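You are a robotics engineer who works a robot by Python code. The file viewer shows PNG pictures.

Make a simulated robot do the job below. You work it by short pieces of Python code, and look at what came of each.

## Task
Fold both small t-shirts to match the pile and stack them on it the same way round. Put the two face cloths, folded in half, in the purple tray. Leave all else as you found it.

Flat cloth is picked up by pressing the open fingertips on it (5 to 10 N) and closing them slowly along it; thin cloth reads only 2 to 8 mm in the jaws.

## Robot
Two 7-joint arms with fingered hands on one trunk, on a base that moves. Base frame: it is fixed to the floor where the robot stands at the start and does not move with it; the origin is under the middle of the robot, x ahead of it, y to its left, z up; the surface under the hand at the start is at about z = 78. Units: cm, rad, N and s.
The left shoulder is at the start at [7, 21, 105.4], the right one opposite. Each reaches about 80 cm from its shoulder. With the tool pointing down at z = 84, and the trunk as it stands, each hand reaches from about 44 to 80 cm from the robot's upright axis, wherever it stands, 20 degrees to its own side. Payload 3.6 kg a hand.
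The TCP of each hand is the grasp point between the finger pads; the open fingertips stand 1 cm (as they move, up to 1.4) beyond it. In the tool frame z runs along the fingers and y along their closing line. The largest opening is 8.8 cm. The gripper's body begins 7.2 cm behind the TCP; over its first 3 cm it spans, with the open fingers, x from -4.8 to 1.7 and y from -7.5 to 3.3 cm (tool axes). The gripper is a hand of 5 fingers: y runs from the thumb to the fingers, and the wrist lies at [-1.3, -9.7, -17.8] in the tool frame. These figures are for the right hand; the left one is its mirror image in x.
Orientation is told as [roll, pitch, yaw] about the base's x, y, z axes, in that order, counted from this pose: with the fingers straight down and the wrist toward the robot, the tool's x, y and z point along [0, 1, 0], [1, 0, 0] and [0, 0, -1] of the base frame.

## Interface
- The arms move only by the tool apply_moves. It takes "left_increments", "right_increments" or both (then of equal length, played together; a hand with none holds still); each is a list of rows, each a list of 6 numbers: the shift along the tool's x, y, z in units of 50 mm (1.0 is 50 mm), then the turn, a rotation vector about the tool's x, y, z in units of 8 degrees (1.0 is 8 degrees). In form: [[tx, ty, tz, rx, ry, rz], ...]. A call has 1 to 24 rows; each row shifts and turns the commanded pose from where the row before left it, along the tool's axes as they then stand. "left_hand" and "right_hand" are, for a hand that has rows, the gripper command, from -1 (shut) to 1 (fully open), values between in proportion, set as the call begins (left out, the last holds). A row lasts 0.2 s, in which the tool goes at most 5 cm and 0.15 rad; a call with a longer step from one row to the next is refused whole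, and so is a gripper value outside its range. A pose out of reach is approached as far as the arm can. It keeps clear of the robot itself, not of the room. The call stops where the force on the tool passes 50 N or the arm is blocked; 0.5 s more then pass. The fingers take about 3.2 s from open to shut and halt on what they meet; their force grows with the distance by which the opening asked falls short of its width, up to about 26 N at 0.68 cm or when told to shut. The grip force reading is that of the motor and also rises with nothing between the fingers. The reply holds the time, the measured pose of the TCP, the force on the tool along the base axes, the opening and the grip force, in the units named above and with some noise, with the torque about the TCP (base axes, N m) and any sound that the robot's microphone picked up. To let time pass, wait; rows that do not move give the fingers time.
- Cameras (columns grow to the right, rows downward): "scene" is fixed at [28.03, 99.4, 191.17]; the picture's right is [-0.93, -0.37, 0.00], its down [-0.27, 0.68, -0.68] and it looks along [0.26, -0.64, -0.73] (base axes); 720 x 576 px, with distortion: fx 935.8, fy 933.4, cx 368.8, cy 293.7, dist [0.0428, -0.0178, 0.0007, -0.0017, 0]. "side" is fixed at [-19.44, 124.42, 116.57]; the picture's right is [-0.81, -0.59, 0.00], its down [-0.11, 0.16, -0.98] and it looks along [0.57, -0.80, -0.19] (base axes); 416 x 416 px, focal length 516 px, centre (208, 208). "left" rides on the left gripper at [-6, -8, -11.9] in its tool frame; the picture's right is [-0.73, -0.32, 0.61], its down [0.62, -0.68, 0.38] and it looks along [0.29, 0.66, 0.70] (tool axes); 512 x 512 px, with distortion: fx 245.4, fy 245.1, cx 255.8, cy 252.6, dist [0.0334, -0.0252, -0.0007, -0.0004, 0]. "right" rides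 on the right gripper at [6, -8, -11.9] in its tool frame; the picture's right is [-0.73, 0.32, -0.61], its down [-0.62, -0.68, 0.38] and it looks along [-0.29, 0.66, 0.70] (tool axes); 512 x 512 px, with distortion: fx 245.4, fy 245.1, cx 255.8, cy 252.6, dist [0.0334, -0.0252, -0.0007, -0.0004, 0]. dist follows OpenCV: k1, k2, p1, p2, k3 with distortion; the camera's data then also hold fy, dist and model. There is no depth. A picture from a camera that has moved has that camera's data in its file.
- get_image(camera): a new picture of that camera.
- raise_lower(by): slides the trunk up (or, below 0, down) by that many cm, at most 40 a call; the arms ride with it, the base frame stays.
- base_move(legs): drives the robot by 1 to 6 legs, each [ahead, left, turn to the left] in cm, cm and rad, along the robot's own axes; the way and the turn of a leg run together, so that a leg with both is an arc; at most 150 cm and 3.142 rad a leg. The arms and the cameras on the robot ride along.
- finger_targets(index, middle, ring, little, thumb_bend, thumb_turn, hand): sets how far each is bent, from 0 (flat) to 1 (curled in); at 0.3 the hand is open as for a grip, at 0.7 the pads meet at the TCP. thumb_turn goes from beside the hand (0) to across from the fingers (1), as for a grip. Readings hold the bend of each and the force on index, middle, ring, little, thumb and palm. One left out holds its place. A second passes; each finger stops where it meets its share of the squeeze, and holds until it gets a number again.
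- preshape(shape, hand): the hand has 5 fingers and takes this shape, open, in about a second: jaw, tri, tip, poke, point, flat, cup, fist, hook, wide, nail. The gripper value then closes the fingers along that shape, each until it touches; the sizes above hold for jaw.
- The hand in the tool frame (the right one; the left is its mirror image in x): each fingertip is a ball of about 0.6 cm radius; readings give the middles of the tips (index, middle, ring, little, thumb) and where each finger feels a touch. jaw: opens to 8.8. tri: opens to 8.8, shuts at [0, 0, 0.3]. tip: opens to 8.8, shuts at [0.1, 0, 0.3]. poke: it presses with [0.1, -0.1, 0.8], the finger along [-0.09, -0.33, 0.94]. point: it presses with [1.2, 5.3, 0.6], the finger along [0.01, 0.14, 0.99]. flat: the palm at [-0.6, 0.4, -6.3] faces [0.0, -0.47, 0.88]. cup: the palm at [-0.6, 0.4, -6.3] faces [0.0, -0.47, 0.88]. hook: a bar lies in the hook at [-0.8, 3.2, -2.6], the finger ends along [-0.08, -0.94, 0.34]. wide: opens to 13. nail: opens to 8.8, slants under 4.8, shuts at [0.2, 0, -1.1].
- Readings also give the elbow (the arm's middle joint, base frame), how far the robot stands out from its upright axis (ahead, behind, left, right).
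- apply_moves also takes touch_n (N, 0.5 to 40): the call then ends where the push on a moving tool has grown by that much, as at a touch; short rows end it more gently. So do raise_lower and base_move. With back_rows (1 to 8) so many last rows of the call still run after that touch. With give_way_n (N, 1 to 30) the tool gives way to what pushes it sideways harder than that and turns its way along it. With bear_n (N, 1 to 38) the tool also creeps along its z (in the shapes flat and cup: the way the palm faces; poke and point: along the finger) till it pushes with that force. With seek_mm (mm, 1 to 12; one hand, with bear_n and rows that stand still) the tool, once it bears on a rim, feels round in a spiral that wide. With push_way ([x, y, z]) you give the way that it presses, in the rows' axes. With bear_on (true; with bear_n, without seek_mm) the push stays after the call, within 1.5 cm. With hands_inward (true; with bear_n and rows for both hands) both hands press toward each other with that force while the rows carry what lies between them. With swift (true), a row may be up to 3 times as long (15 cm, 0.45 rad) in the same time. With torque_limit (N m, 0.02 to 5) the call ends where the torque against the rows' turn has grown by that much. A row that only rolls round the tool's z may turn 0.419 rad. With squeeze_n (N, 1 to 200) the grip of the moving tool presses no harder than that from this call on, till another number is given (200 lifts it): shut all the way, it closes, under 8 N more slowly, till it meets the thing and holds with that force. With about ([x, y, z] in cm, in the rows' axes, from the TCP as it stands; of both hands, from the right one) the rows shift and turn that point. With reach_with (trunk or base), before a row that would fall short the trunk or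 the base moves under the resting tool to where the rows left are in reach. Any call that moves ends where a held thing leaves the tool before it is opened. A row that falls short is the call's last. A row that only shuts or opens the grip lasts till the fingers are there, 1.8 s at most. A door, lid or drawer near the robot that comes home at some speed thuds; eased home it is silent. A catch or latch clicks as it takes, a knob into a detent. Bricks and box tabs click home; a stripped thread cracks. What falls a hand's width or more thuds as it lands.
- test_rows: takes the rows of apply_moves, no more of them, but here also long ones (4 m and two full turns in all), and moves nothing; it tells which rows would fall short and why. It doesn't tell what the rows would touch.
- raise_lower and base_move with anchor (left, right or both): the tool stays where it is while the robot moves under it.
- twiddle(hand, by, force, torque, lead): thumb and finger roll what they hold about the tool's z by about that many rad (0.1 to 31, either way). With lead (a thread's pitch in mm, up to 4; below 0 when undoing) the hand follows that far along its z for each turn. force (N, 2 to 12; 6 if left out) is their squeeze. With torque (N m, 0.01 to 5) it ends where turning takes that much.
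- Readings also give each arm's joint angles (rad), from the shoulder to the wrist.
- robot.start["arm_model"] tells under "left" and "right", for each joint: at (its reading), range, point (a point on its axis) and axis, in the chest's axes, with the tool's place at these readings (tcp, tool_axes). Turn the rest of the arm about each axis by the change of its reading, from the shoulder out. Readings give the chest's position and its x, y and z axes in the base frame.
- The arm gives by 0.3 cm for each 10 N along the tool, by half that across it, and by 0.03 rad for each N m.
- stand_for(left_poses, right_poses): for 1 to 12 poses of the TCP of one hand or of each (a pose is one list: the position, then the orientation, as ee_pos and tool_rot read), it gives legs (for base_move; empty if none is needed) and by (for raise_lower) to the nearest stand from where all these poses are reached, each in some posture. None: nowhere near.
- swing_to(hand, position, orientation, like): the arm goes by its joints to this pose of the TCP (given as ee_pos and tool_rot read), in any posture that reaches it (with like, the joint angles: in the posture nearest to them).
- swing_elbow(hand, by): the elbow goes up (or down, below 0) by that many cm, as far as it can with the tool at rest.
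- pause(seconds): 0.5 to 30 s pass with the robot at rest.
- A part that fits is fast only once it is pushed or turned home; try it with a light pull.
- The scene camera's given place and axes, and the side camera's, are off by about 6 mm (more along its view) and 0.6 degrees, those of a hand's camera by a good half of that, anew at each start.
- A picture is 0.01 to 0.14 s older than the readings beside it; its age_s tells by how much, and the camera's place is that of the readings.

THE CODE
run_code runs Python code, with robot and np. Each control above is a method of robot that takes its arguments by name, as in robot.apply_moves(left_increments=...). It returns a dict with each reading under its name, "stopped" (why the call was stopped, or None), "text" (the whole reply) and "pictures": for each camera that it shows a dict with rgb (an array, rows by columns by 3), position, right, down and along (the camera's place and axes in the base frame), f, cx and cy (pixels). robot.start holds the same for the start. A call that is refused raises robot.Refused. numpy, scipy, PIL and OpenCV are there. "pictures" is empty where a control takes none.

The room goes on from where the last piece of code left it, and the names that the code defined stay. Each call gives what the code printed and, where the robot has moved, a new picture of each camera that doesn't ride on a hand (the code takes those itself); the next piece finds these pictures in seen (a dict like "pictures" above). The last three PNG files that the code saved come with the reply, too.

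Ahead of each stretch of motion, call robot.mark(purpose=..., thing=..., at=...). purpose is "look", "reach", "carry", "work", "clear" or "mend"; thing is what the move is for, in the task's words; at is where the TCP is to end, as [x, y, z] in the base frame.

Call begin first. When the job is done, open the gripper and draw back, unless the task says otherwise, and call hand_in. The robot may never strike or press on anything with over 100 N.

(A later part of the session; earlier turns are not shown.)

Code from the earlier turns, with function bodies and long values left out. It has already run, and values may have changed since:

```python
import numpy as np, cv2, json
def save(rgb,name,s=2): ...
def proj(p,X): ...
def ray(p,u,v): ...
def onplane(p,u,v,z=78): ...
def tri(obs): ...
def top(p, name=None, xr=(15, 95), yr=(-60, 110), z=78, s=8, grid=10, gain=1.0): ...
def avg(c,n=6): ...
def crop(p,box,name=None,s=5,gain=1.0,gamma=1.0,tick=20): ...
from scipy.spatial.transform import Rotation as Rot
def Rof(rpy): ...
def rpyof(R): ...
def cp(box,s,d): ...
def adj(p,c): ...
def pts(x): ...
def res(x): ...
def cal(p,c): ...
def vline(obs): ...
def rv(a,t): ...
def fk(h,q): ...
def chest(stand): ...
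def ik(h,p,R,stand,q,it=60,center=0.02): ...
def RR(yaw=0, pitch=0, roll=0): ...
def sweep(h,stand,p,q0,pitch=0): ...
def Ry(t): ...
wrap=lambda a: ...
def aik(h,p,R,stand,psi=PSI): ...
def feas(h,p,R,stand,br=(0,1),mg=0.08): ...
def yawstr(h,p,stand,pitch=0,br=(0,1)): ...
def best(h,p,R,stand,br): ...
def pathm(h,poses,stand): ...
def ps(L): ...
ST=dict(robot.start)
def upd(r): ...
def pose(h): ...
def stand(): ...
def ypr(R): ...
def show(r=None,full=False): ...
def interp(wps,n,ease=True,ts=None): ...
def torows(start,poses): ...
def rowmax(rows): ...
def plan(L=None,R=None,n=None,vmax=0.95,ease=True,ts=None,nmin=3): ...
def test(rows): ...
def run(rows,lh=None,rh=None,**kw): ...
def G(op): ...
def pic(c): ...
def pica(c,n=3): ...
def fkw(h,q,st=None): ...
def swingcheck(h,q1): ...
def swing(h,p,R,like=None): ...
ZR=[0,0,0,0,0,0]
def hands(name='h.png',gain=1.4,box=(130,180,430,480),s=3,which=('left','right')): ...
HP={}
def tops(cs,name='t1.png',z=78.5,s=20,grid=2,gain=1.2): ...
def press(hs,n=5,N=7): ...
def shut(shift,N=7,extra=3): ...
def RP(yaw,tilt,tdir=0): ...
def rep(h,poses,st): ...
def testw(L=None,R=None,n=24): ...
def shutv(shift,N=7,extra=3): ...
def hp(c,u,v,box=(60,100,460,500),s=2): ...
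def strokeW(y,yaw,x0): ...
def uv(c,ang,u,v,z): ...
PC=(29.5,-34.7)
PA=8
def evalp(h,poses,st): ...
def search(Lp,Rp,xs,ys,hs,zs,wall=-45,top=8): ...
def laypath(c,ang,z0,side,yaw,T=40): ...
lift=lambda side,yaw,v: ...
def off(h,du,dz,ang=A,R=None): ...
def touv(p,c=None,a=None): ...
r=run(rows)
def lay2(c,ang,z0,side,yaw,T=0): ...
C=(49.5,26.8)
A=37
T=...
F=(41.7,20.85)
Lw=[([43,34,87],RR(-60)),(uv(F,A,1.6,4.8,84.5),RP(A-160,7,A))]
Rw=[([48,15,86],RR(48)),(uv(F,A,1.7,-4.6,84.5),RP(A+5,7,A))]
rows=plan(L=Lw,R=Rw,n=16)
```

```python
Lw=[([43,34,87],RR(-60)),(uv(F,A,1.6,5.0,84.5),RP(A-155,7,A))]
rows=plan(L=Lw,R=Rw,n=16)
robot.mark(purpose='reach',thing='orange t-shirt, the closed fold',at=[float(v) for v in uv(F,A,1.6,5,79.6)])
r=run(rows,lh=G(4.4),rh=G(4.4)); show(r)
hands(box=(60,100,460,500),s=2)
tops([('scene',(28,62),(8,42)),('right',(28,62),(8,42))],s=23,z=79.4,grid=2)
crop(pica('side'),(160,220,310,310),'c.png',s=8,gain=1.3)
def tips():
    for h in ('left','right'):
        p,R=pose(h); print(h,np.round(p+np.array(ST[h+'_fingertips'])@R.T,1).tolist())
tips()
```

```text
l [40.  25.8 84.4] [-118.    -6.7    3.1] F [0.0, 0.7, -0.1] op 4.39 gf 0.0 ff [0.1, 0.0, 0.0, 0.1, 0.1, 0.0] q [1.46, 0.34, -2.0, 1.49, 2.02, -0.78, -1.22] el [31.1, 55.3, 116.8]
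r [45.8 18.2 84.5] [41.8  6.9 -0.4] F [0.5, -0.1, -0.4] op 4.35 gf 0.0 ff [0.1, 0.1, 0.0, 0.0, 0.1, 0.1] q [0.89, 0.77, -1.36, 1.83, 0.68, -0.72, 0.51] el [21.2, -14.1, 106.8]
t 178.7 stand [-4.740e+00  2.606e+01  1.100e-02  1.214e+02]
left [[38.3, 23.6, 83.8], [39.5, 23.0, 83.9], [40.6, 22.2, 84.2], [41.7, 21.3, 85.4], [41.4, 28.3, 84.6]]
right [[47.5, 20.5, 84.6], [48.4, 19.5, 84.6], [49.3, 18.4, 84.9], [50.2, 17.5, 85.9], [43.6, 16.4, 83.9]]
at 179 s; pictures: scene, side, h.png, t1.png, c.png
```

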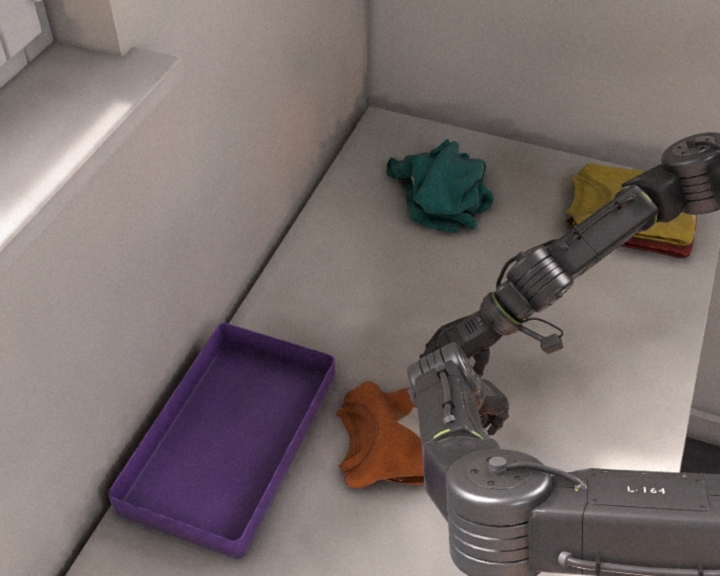

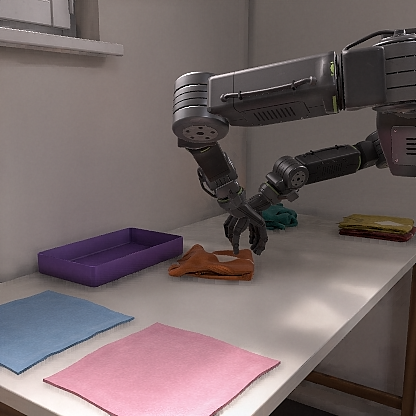

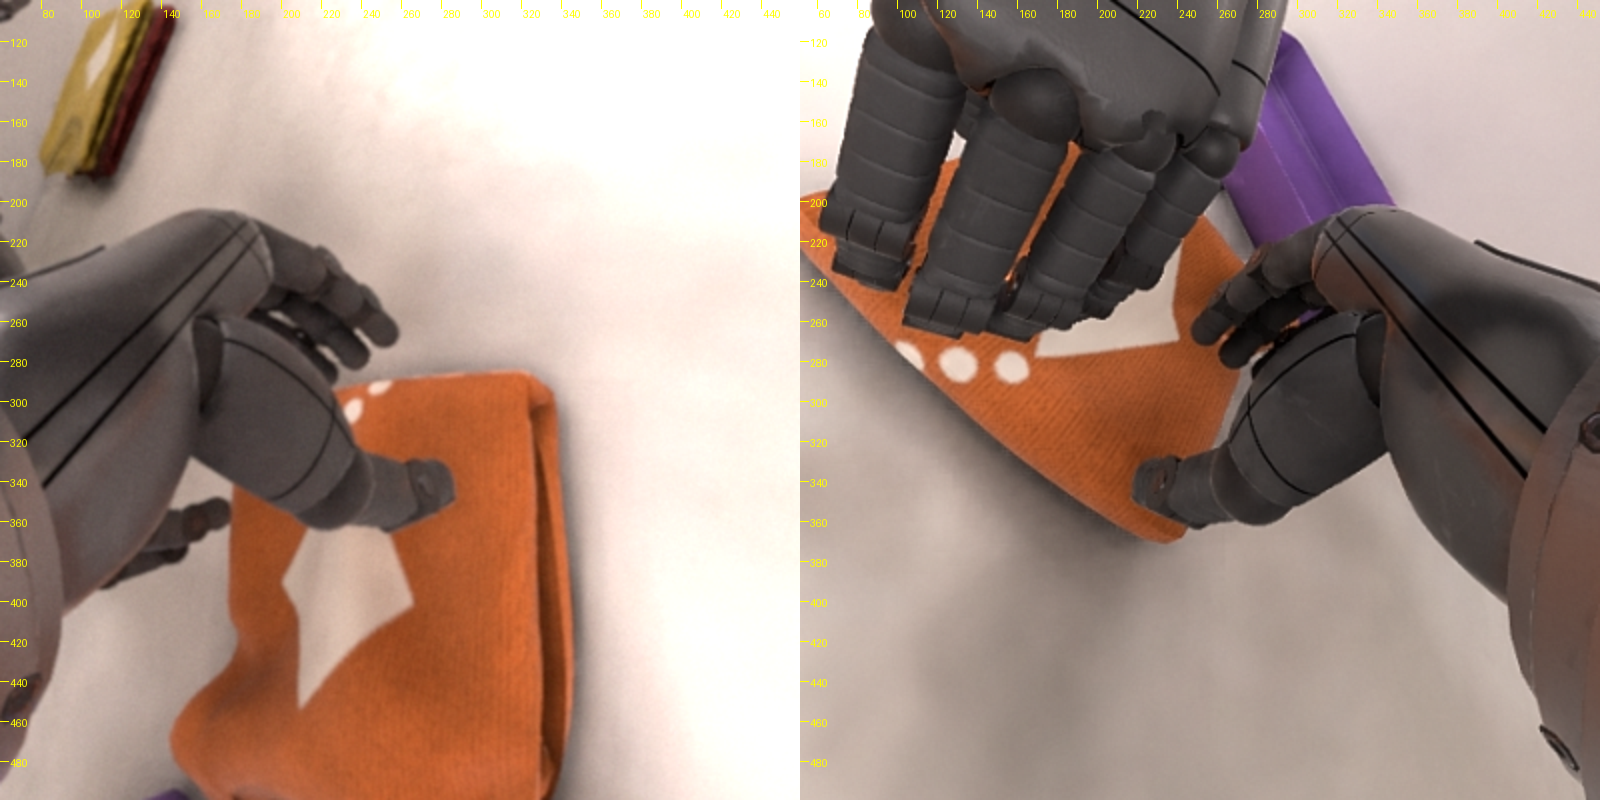

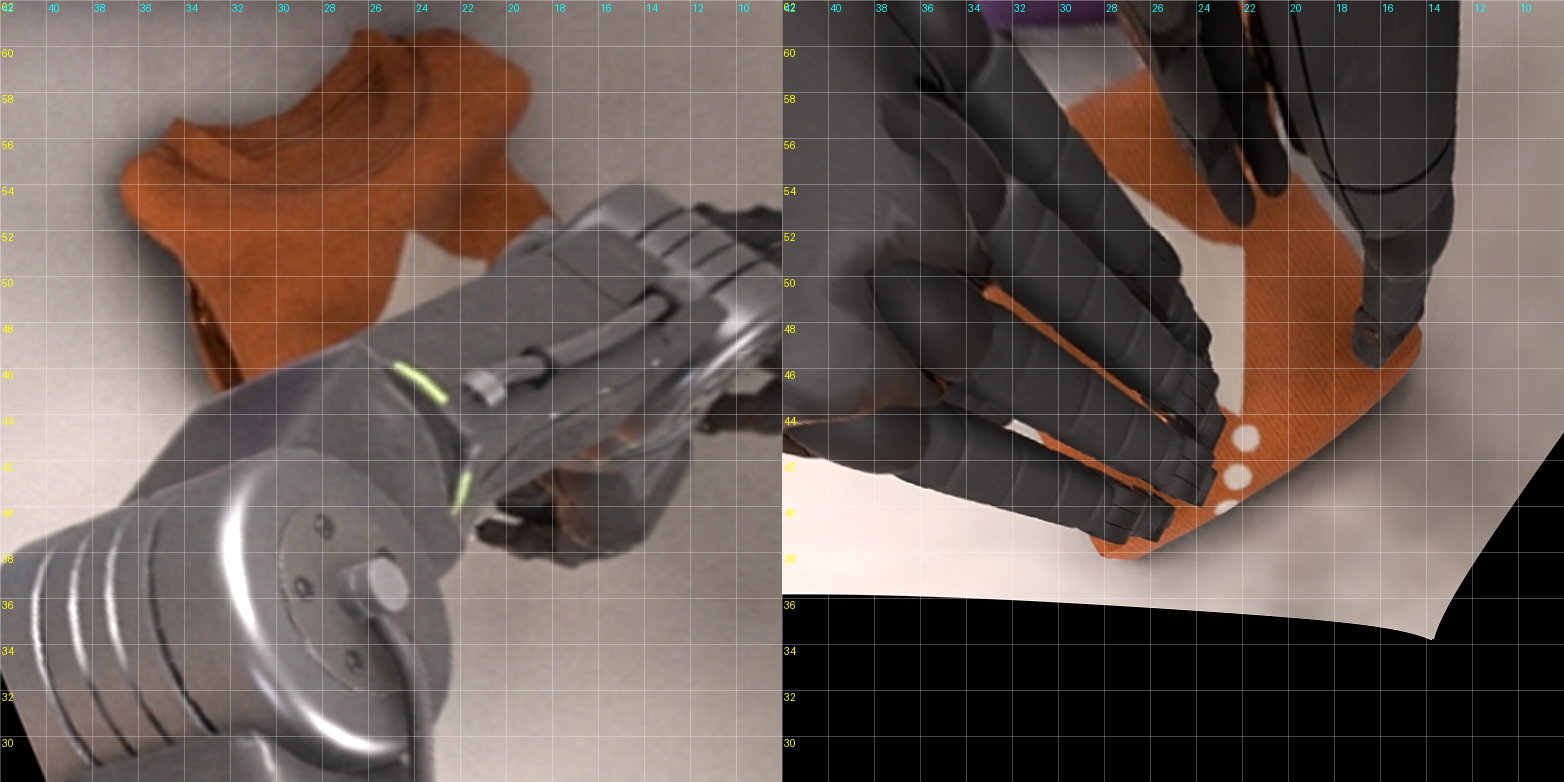

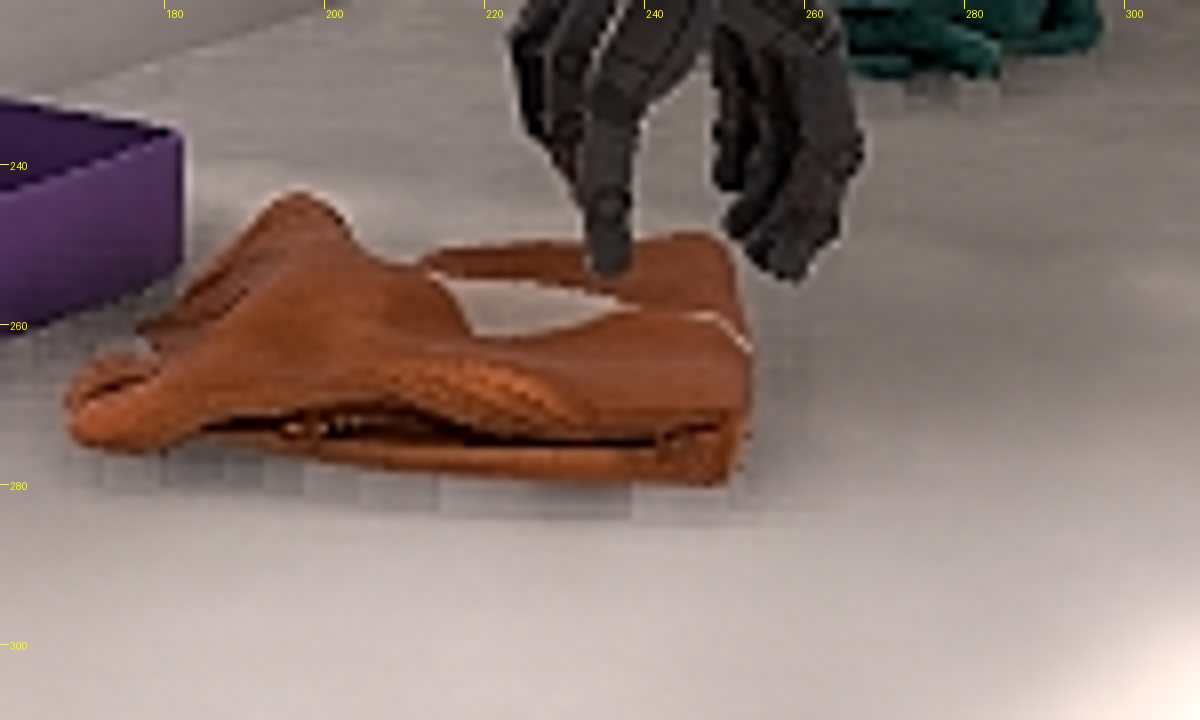

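```python
RL=RP(A-155,7,A);RRr=RP(A+5,7,A)
r=run(plan(L=[(uv(F,A,0.8,5.2,80.0),RL)],R=[(uv(F,A,1.3,-4.7,80.0),RRr)],n=6))
r=press(['left','right'],n=6,N=6); show(r)
s=0.6*np.array([np.cos(np.radians(A)),np.sin(np.radians(A))])
r=shutv({'left':s,'right':s},N=6); show(r)
GP={h:pose(h) for h in ('left','right')}
hands(box=(60,100,460,500),s=2); crop(pica('side'),(160,220,310,310),'c.png',s=8,gain=1.3)
```

```text
l [39.2 25.6 79.4] [-118.    -6.4    2.7] F [0.6, -0.3, 3.5] op 4.39 gf 0.1 ff [0.4, 0.0, 0.0, 0.0, 0.0, 0.0] q [1.33, 0.3, -2.0, 1.4, 1.98, -0.75, -1.27] el [30.6, 54.2, 113.2]
r [45.6 17.9 79.6] [41.9  7.  -0.5] F [0.8, 0.4, 2.3] op 4.39 gf 0.1 ff [0.0, 0.0, 0.0, 0.0, 0.1, 0.0] q [0.8, 0.73, -1.37, 1.71, 0.61, -0.61, 0.49] el [20.5, -13.0, 104.7]
t 182.5 stand [-4.830e+00  2.606e+01  1.100e-02  1.214e+02]
l [39.6 25.9 79.4] [-117.7   -6.5    2.9] F [-1.6, -2.0, 5.6] op 0.0 gf 25.9 ff [0.0, 0.1, 0.0, 0.0, 0.0, 0.0] q [1.33, 0.31, -1.98, 1.38, 1.98, -0.76, -1.28] el [30.5, 54.3, 112.99]
r [46.  18.4 79.7] [42.1  7.4 -0.8] F [-0.8, 2.5, 6.8] op 0.0 gf 26.3 ff [0.0, 0.0, 0.0, 0.0, 0.0, 0.0] q [0.81, 0.71, -1.37, 1.7, 0.61, -0.61, 0.48] el [20.81, -12.6, 104.6]
t 187.2 stand [-4.960e+00  2.607e+01  1.100e-02  1.214e+02]
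at 191 s; pictures: scene, side, h.png, c.png
```

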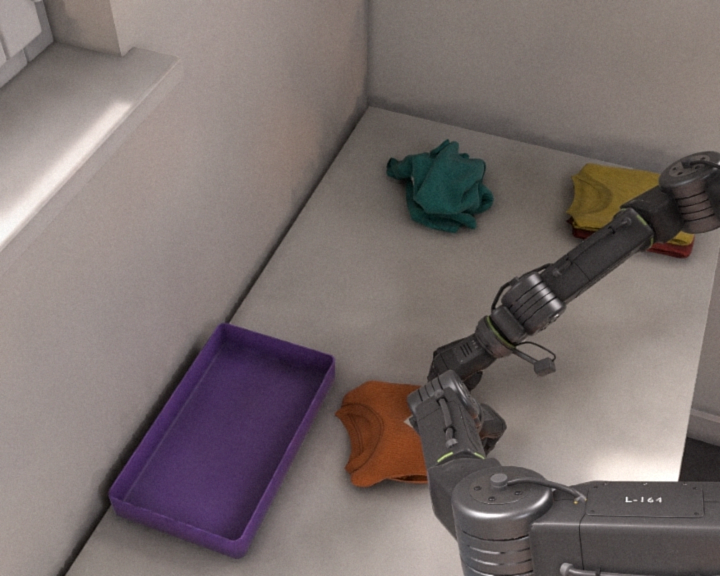

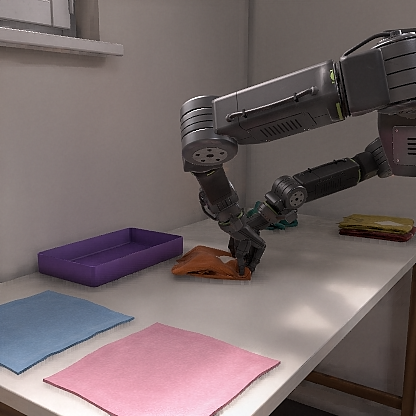

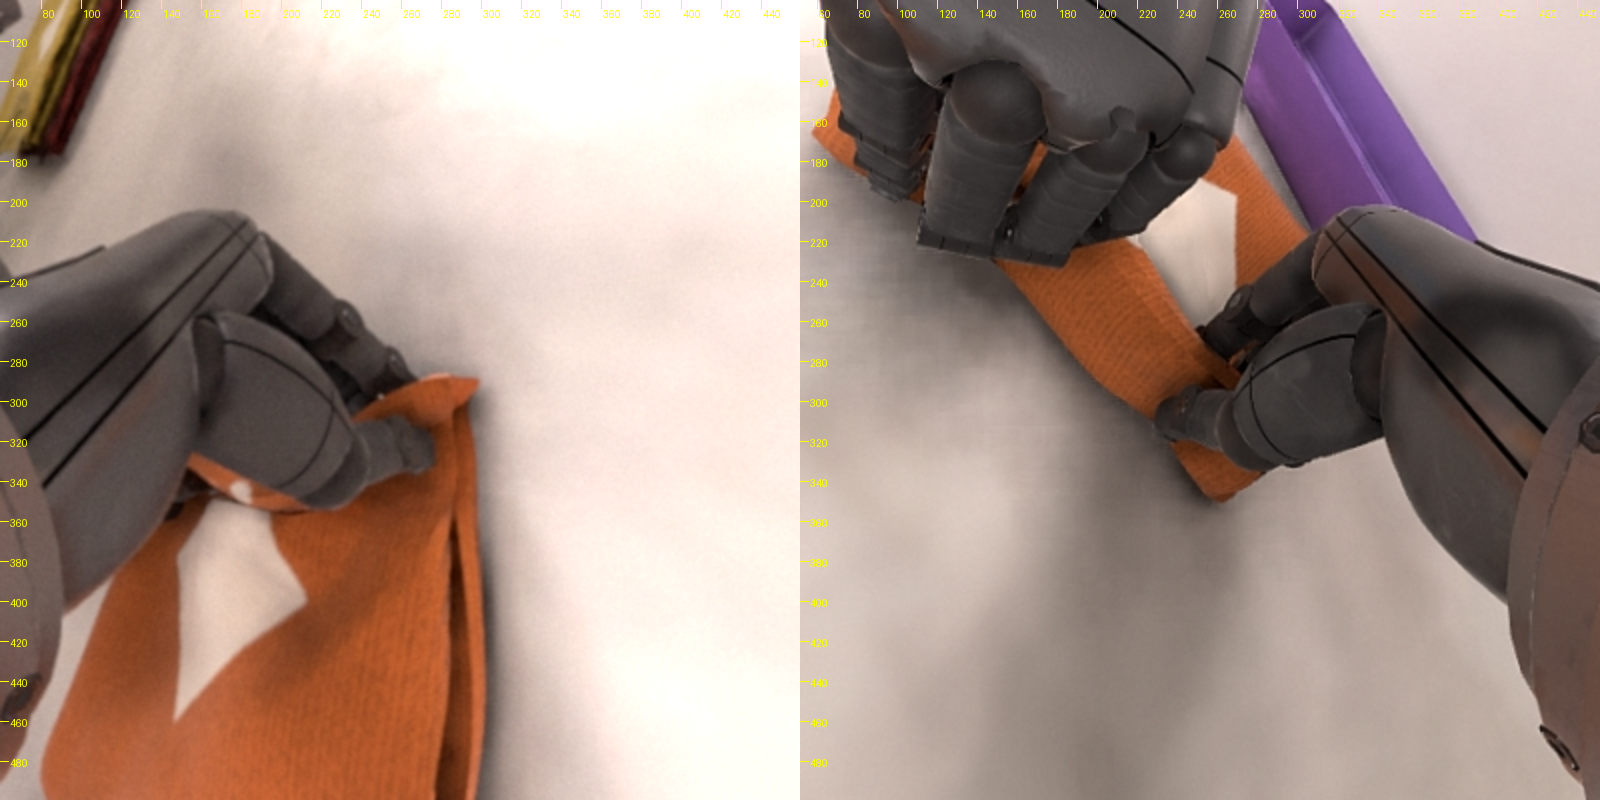

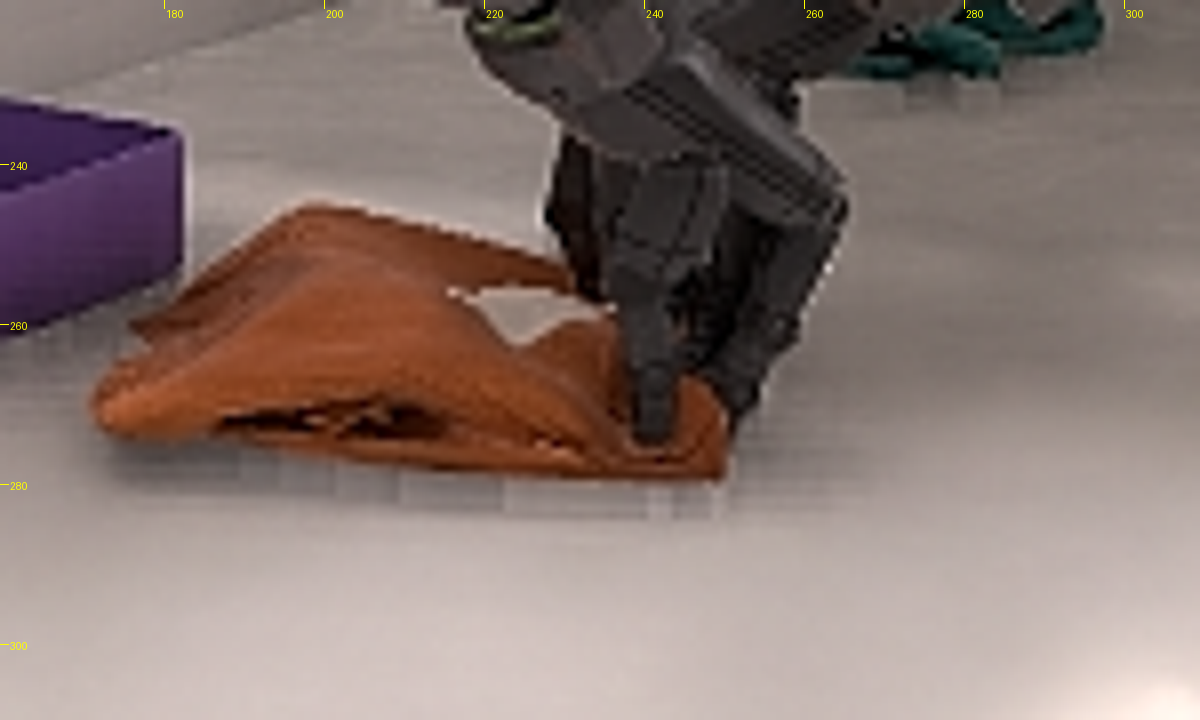

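```python
robot.mark(purpose='carry',thing='orange t-shirt',at=[21,-31.5,83])
W={h:[off(h,0.3,5,A),off(h,2.5,13,A),off(h,6,22,A,RR(A-155) if h=='left' else RR(A+5))] for h in ('left','right')}
rows=plan(L=W['left'],R=W['right'],n=13); t=test(rows)
if 'short' not in t:
    r=run(rows); show(r)
    hands(box=(0,100,512,512),s=2); crop(pica('side'),(150,150,310,300),'c.png',s=7,gain=1.3)
    crop(pica('scene'),(330,280,520,500),'a.png',s=5,gain=1.4)
```

```text
13 rows: every row is in reach
left fingertips at the last pose, as now bent (base frame): [[44.2, 30.0, 100.9], [45.5, 29.3, 100.8], [46.7, 28.6, 101.0], [47.7, 27.9, 102.1], [45.4, 31.0, 100.9]]
right fingertips at the last pose, as now bent (base frame): [[51.3, 23.0, 100.8], [52.2, 21.4, 101.0], [52.5, 20.3, 101.3], [53.4, 19.4, 102.3], [50.3, 21.6, 101.0]]
l [ 44.6  29.8 101.1] [-1.18e+02  2.00e-01  1.00e-01] F [0.4, -0.7, -0.2] op 0.0 gf 26.0 ff [0.0, 0.1, 0.0, 0.0, 0.0, 0.0] q [1.65, 0.48, -1.77, 1.42, 2.29, -1.19, -1.31] el [30.1, 59.0, 123.1]
r [ 51.   22.  101.4] [42.1 -0.1  0. ] F [-0.1, 1.0, -0.8] op 0.0 gf 25.7 ff [0.0, 0.0, 0.0, 0.0, 0.0, 0.0] q [1.29, 0.6, -1.26, 1.73, 1.13, -1.14, 0.38] el [28.3, -9.5, 114.7]
t 194.9 stand [-4.6800e+00  2.6120e+01  1.1000e-02  1.2138e+02]
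at 197 s; pictures: scene, side, c.png, a.png
```

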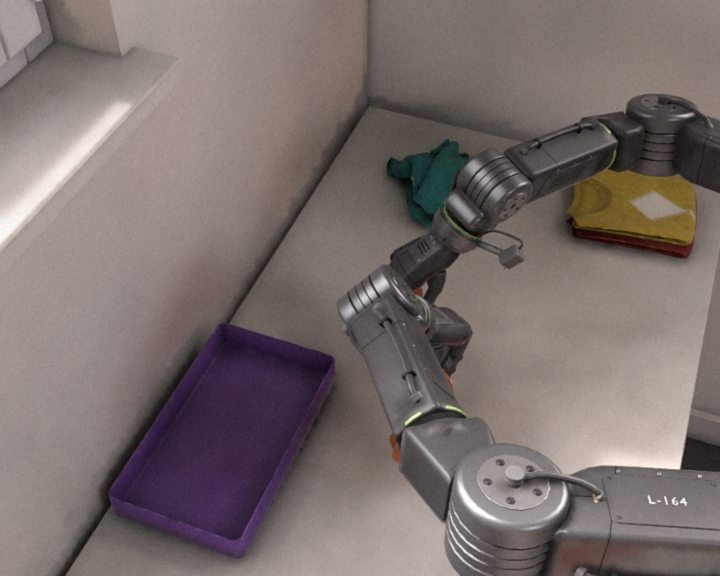

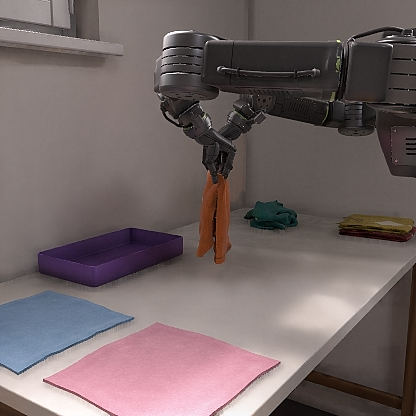

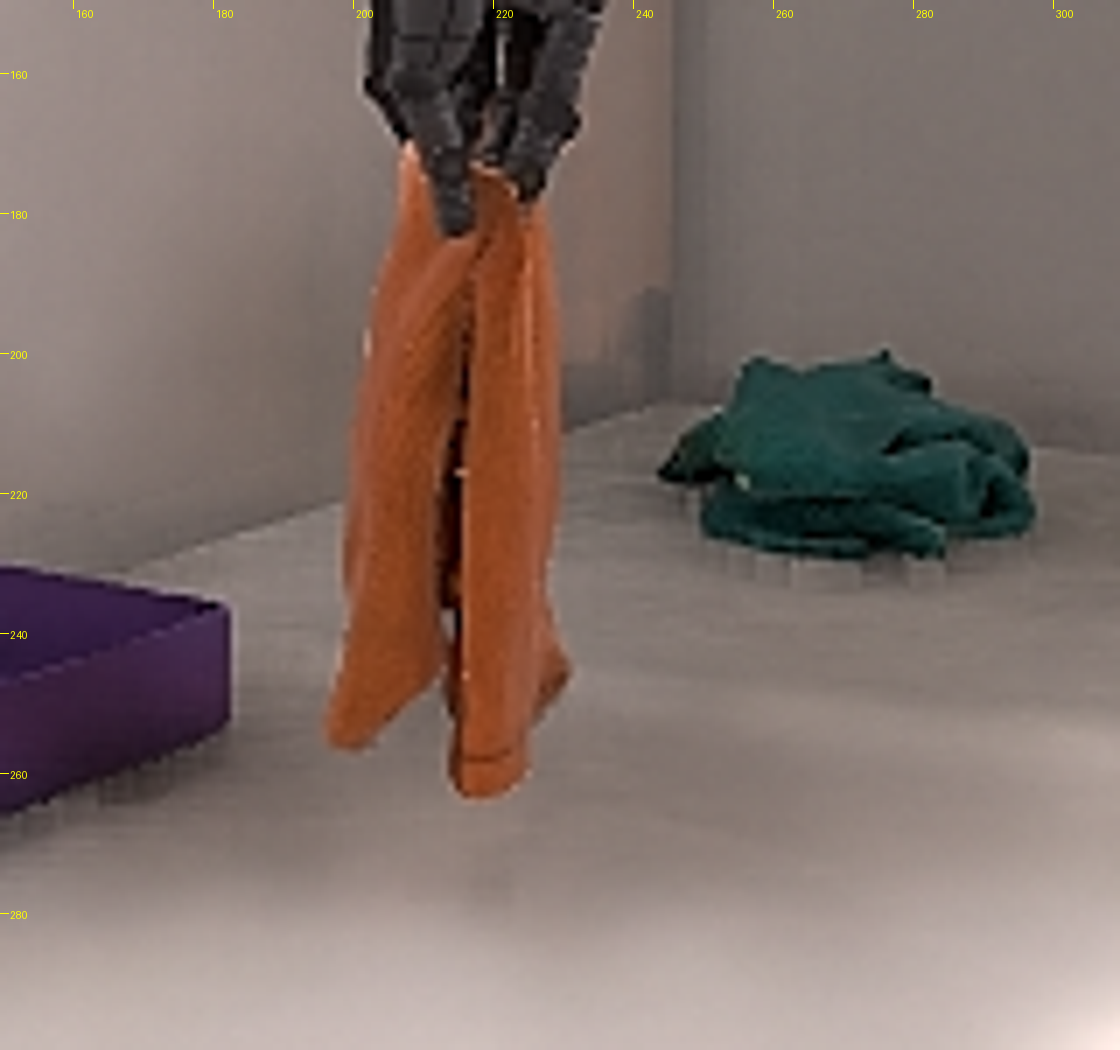

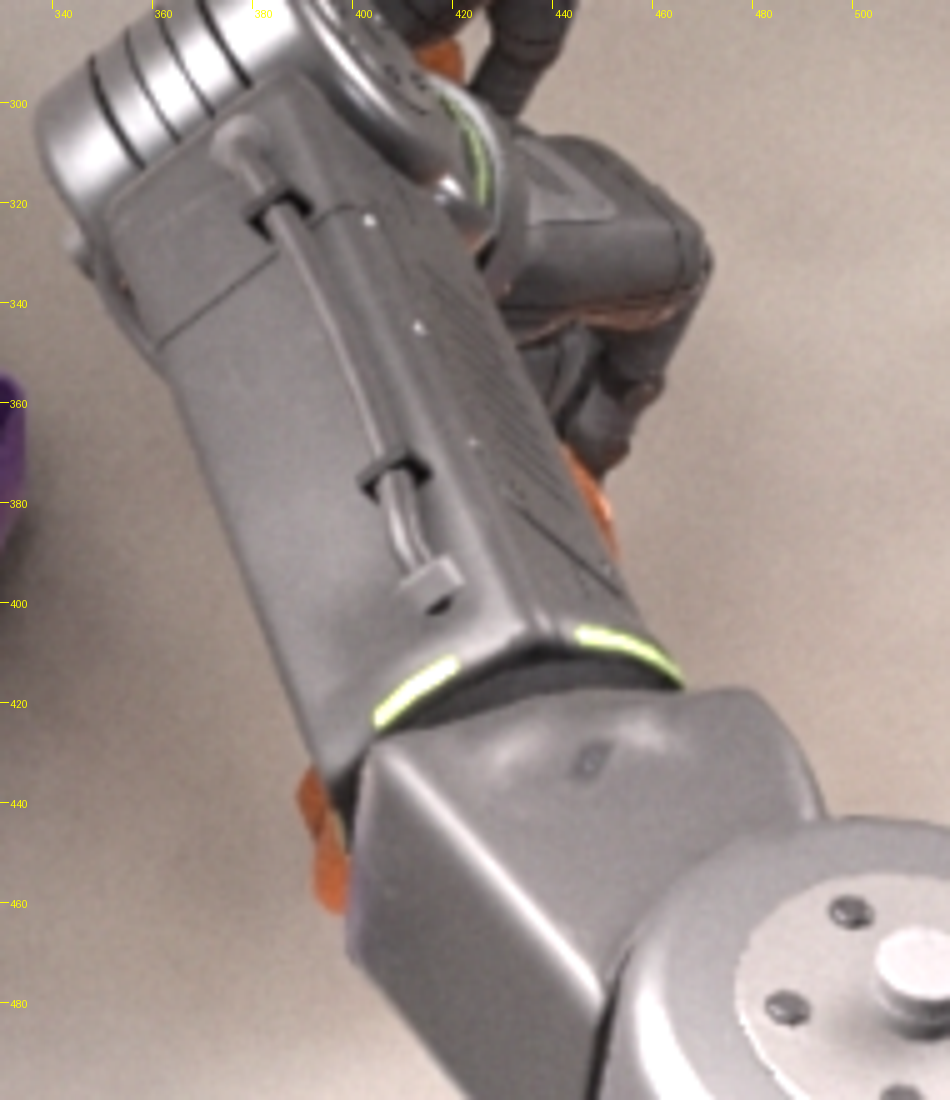

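```python
def leg(x,y,hd):
    x0,y0,h0=ST['robot x, y, heading']; th=hd-h0
    d=Rot.from_euler('z',-h0).as_matrix()[:2,:2]@np.array([x-x0,y-y0])
    if abs(th)>1e-4:
        M=np.array([[np.sin(th),-(1-np.cos(th))],[1-np.cos(th),np.sin(th)]])/th; d=np.linalg.solve(M,d)
    return [float(d[0]),float(d[1]),float(th)]
def via(p,R,tgt):
    """pose now that becomes (p,R) after driving to tgt"""
    x0,y0,h0=ST['robot x, y, heading']; Q=Rot.from_euler('z',h0-tgt[2]).as_matrix()
    return Q@(np.array(p)-[tgt[0],tgt[1],0])+[x0,y0,0],Q@R
pl,pr=pose('left')[0],pose('right')[0]; mid=(pl+pr)/2
dL=touv(pl,mid[:2],A); dR=touv(pr,mid[:2],A); print(dL,dR)
def hold(u,v,z,t=0,ang=PA,c=PC):
    return (uv(c,ang,u+dL[0],v+dL[1],z),RP(ang-155,t,ang)),(uv(c,ang,u+dR[0],v+dR[1],z),RP(ang+5,t,ang))
T=(0,8,-0.8)
l,r_=hold(12.5,0,103)
rows=plan(L=[via(*l,T)],R=[via(*r_,T)],n=7); t=test(rows); print(leg(*T))
if 'short' not in t:
    r=run(rows); show(r)
    r=upd(robot.base_move(legs=[leg(*T)])); show(r)
    crop(pica('side'),(250,110,416,270),'c.png',s=6,gain=1.6)
    crop(pica('scene'),(440,30,720,300),'a.png',s=4,gain=1.6)
```

```text
Traceback (most recent call last):
  File "code58", line 13, in <module>
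    dL=touv(pl,mid[:2],A); dR=touv(pr,mid[:2],A); print(dL,dR)
  File "code50", line 3, in touv
    c=c or C; a=np.radians(A if a is None else a); d=np.array(p[:2])-c
      ^^^^^^
ValueError: The truth value of an array with more than one element is ambiguous. Use a.any() or a.all()
at 197 s; pictures: none, as the robot has not moved
```

```python
def touv(p,c,a):
    a=np.radians(a); d=np.array(p[:2])-np.array(c[:2])
    return np.round([d[0]*np.cos(a)+d[1]*np.sin(a),-d[0]*np.sin(a)+d[1]*np.cos(a)],2)
dL=touv(pl,mid,A); dR=touv(pr,mid,A); print(dL,dR)
def hold(u,v,z,t=0,ang=PA,c=PC):
    return (uv(c,ang,u+dL[0],v+dL[1],z),RP(ang-155,t,ang)),(uv(c,ang,u+dR[0],v+dR[1],z),RP(ang+5,t,ang))
T=(0,8,-0.8)
l,r_=hold(12.5,0,103)
rows=plan(L=[via(*l,T)],R=[via(*r_,T)],n=7); t=test(rows); print(leg(*T))
if 'short' not in t:
    r=run(rows); show(r)
    r=upd(robot.base_move(legs=[leg(*T)])); show(r)
    crop(pica('side'),(250,110,416,270),'c.png',s=6,gain=1.6)
    crop(pica('scene'),(440,30,720,300),'a.png',s=4,gain=1.6)
```

```text
[-0.23  5.02] [ 0.23 -5.02]
7 rows: every row is in reach
left fingertips at the last pose, as now bent (base frame): [[48.8, 31.1, 102.7], [50.3, 31.0, 102.6], [51.7, 30.6, 102.9], [52.8, 30.3, 104.0], [49.7, 32.6, 102.8]]
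right fingertips at the last pose, as now bent (base frame): [[57.8, 26.7, 102.4], [59.1, 25.4, 102.6], [59.7, 24.5, 102.9], [60.9, 23.8, 103.9], [57.3, 25.0, 102.6]]
[11.907771552047828, -15.363263577291761, -0.811]
l [ 49.4  31.1 103. ] [-1.006e+02  1.000e-01 -1.000e-01] F [0.1, -0.4, -0.5] op 0.0 gf 26.1 ff [0.0, 0.0, 0.0, 0.0, 0.0, 0.1] q [1.68, 0.49, -1.76, 1.32, 2.27, -1.12, -1.11] el [29.9, 59.4, 123.9]
r [ 57.8  25.7 102.9] [59.3 -0.2 -0.1] F [-0.8, 1.0, -1.5] op 0.0 gf 26.0 ff [0.0, 0.0, 0.0, 0.0, 0.0, 0.0] q [1.36, 0.33, -1.2, 1.19, 1.42, -1.14, -0.25] el [31.6, -2.0, 116.1]
t 198.8 stand [-4.6500e+00  2.6140e+01  1.1000e-02  1.2138e+02]
l [ 40.4 -28.4 103. ] [-1.475e+02  1.000e-01 -2.000e-01] F [-0.1, -0.7, -0.2] op 0.0 gf 26.0 ff [0.0, 0.1, 0.0, 0.1, 0.1, 0.0] q [1.68, 0.49, -1.76, 1.32, 2.27, -1.12, -1.11] el [47.8, 5.1, 123.9]
r [ 42.4 -38.4 102.9] [12.6 -0.1  0.2] F [0.3, 1.6, -0.8] op 0.0 gf 26.2 ff [0.1, 0.0, 0.1, 0.0, 0.0, 0.1] q [1.36, 0.33, -1.2, 1.19, 1.42, -1.14, -0.26] el [4.2, -38.0, 116.1]
t 202.0 stand [-7.0000e-02  7.5700e+00 -8.1000e-01  1.2138e+02]
at 203 s; pictures: scene, side, c.png, a.png
```

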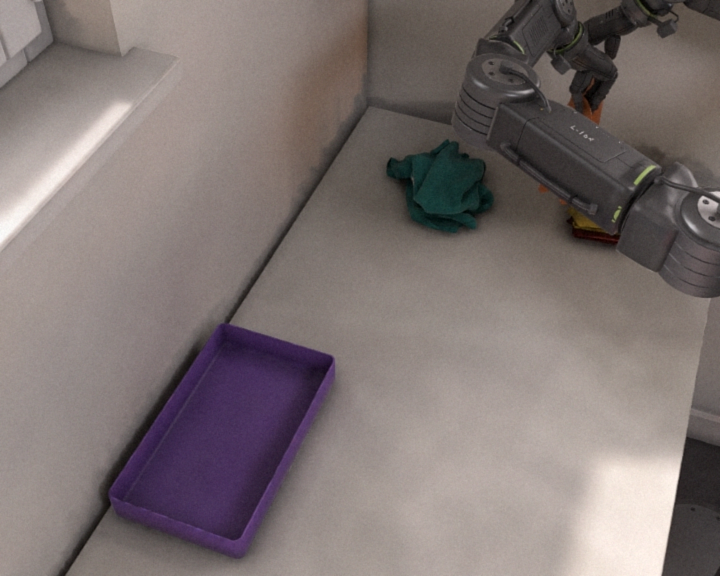

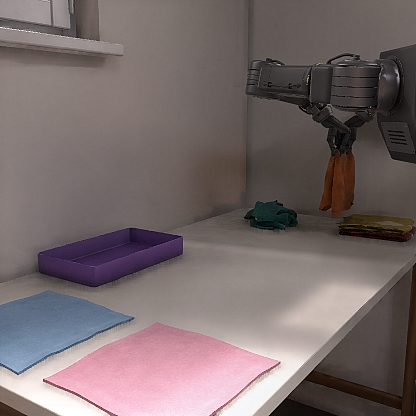

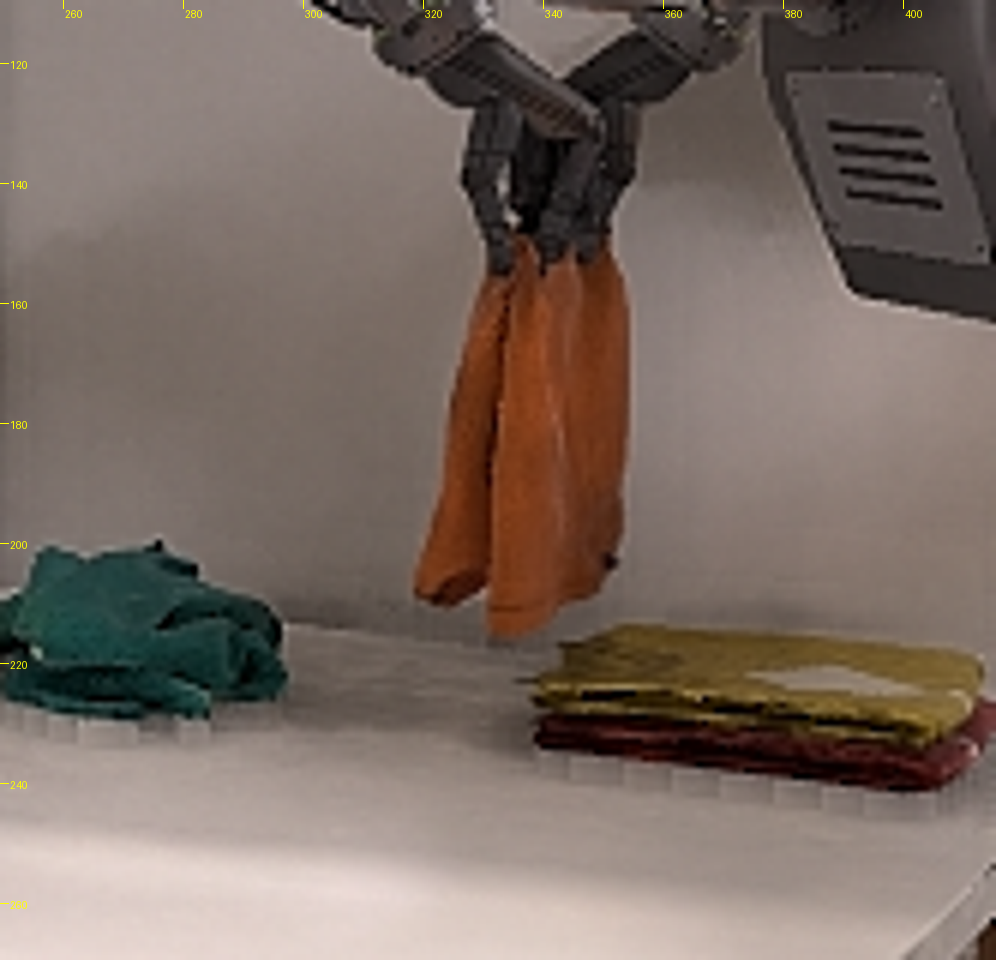

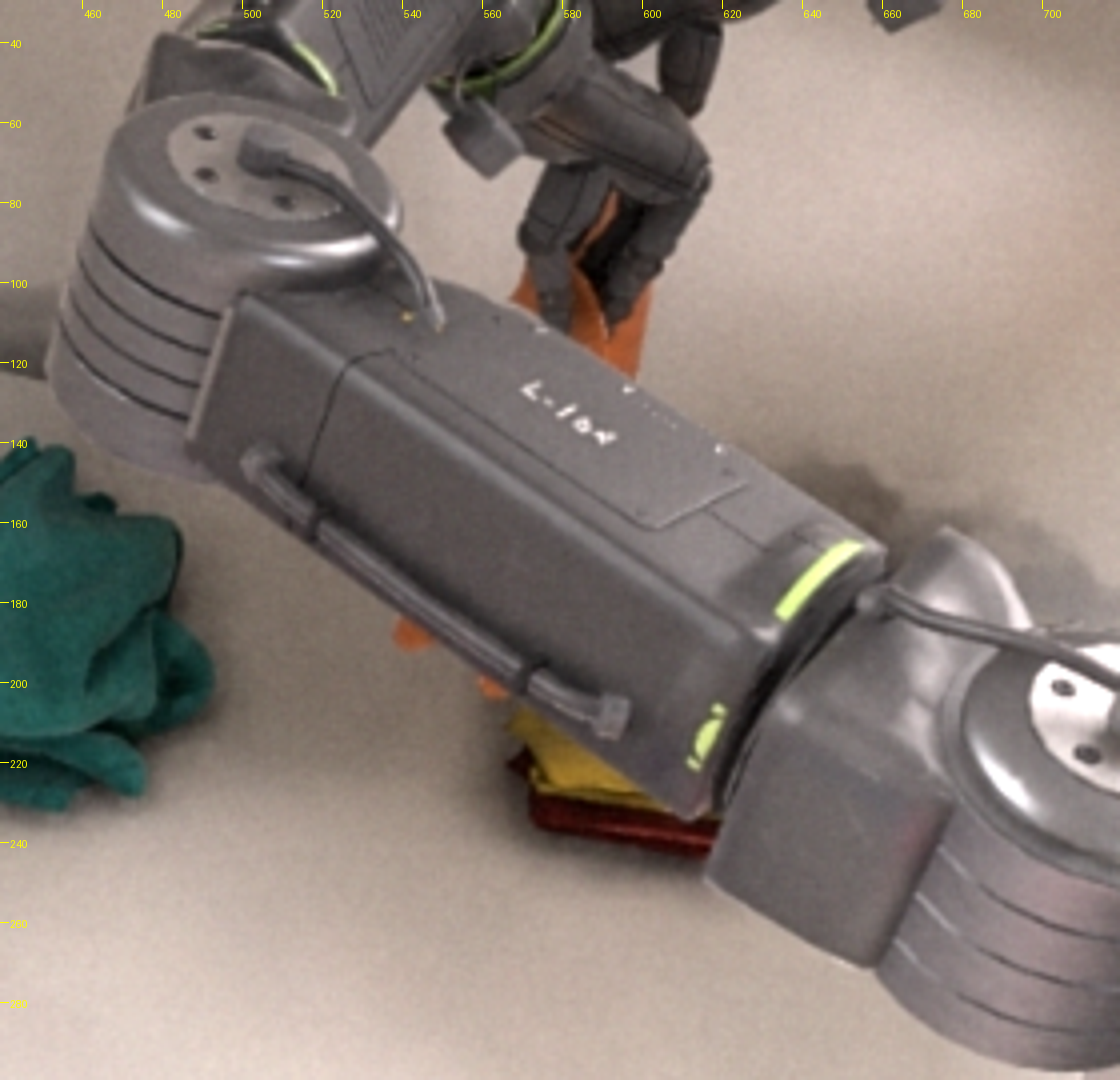

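```python
hands(box=(0,0,512,512),s=2,gain=1.5)
sd=pica('side'); sc=pica('scene')
print('hem L',tri([(sd,333,214.5),(sc,562,203)]))
print('sh L',tri([(sd,321,209.5),(sc,541,190)]))
```

```text
hem L (array([ 40.83671326, -26.48183514,  83.94398255]), [0.1440245810802535, 0.14402458108026042])
sh L (array([ 44.98758984, -27.03309908,  85.01966687]), [0.023136870991494165, 0.02313687099150287])
at 203 s; pictures: none, as the robot has not moved
```

```python
crop(HP['left'],(0,100,512,512),'a.png',s=2,gain=1.5); crop(HP['right'],(0,100,512,512),'b.png',s=2,gain=1.5)
```

```text
at 203 s; pictures: a.png, b.png
```

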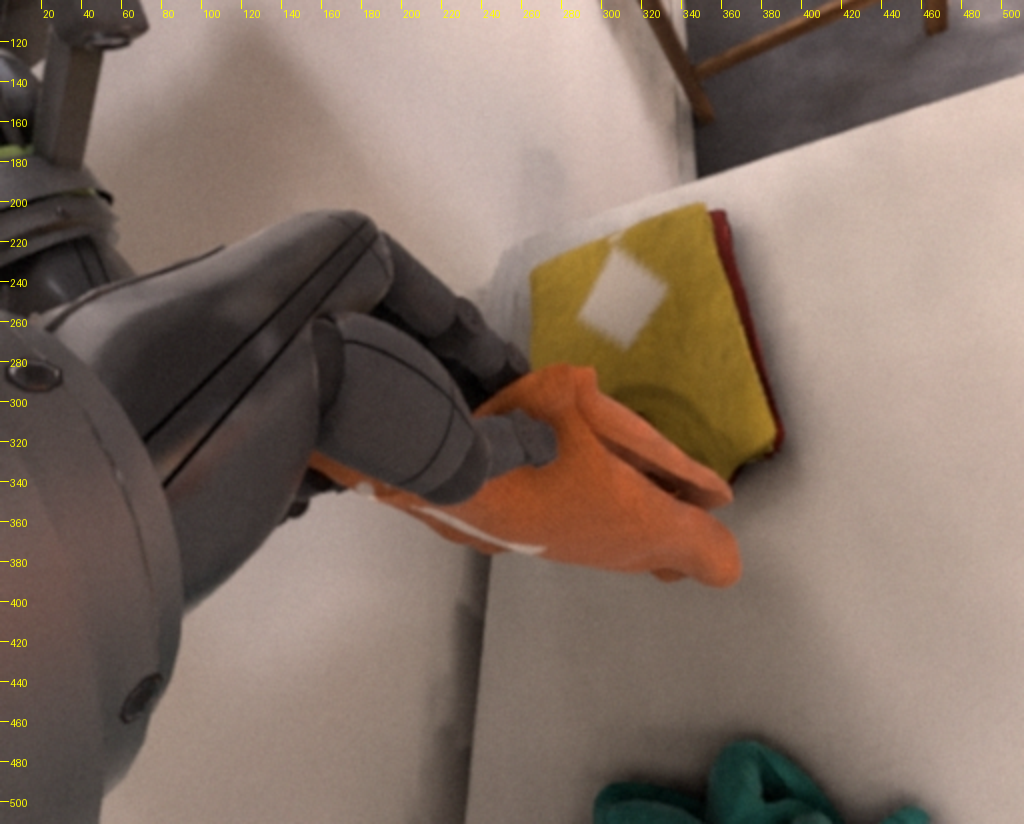

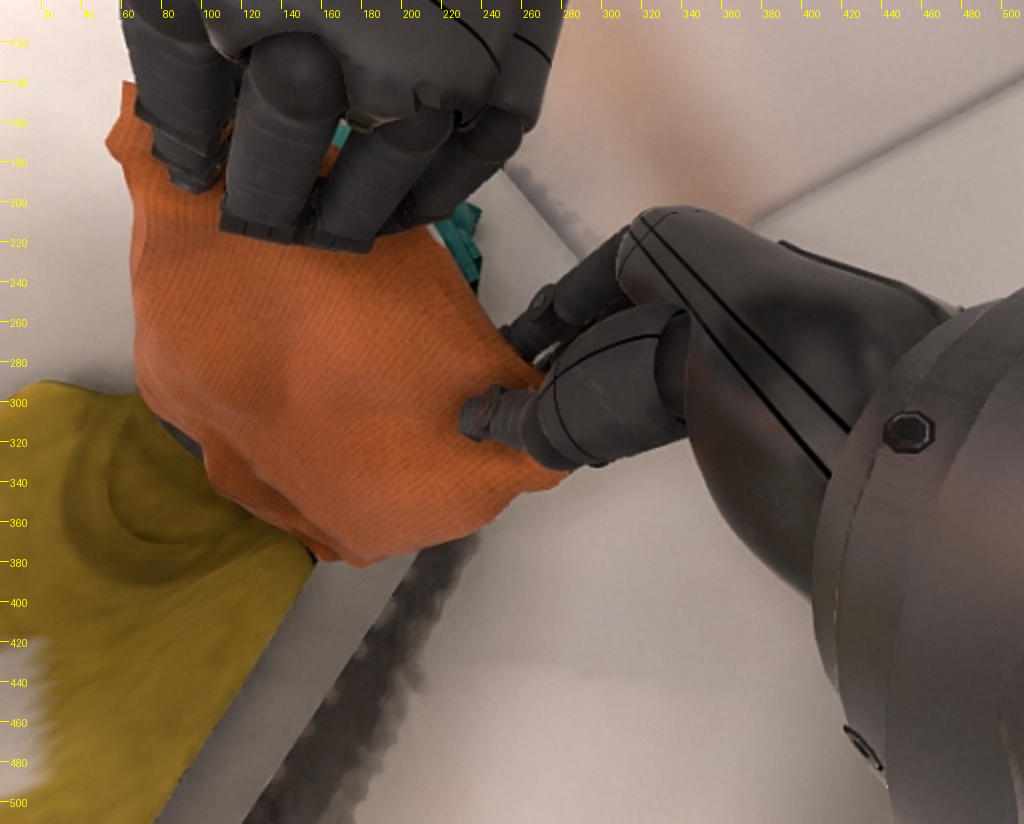

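```python
pts_=[(13.3,100.6,0),(11,99.6,0),(6.5,98.2,0),(2,95.8,1)]
rest=[(-2.5,92.5,3),(-6,88.3,4),(-8.3,83.2,6)]
HW=[hold(u,0.2,z,t) for u,z,t in pts_]; HW2=[hold(u,0.2,z,t) for u,z,t in rest]
t2=testw(L=[h[0] for h in HW+HW2],R=[h[1] for h in HW+HW2],n=21)
rows=plan(L=[h[0] for h in HW],R=[h[1] for h in HW],n=13)
if 'short' not in t2:
    r=run(rows); show(r)
    crop(pica('side'),(280,130,416,260),'c.png',s=7,gain=1.8)
    hands(box=(20,100,492,512),s=2,gain=1.5)
```

```text
every row is in reach
l [ 30.5 -29.3  95.8] [-147.    -0.7    0.2] F [0.5, -0.5, -0.1] op 0.0 gf 26.3 ff [0.0, 0.0, 0.0, 0.0, 0.0, 0.0] q [1.61, 0.39, -1.87, 1.54, 2.11, -0.81, -0.88] el [46.5, 2.2, 121.9]
r [ 32.3 -39.1  95.8] [13.1  1.2 -0.2] F [0.6, 1.2, -0.3] op 0.0 gf 26.2 ff [0.0, 0.1, 0.0, 0.0, 0.1, 0.1] q [1.13, 0.67, -1.18, 1.59, 1.36, -1.02, -0.23] el [-6.6, -40.5, 111.6]
t 205.9 stand [ -0.14   7.61  -0.81 121.58]
at 206 s; pictures: scene, side, c.png, h.png
```

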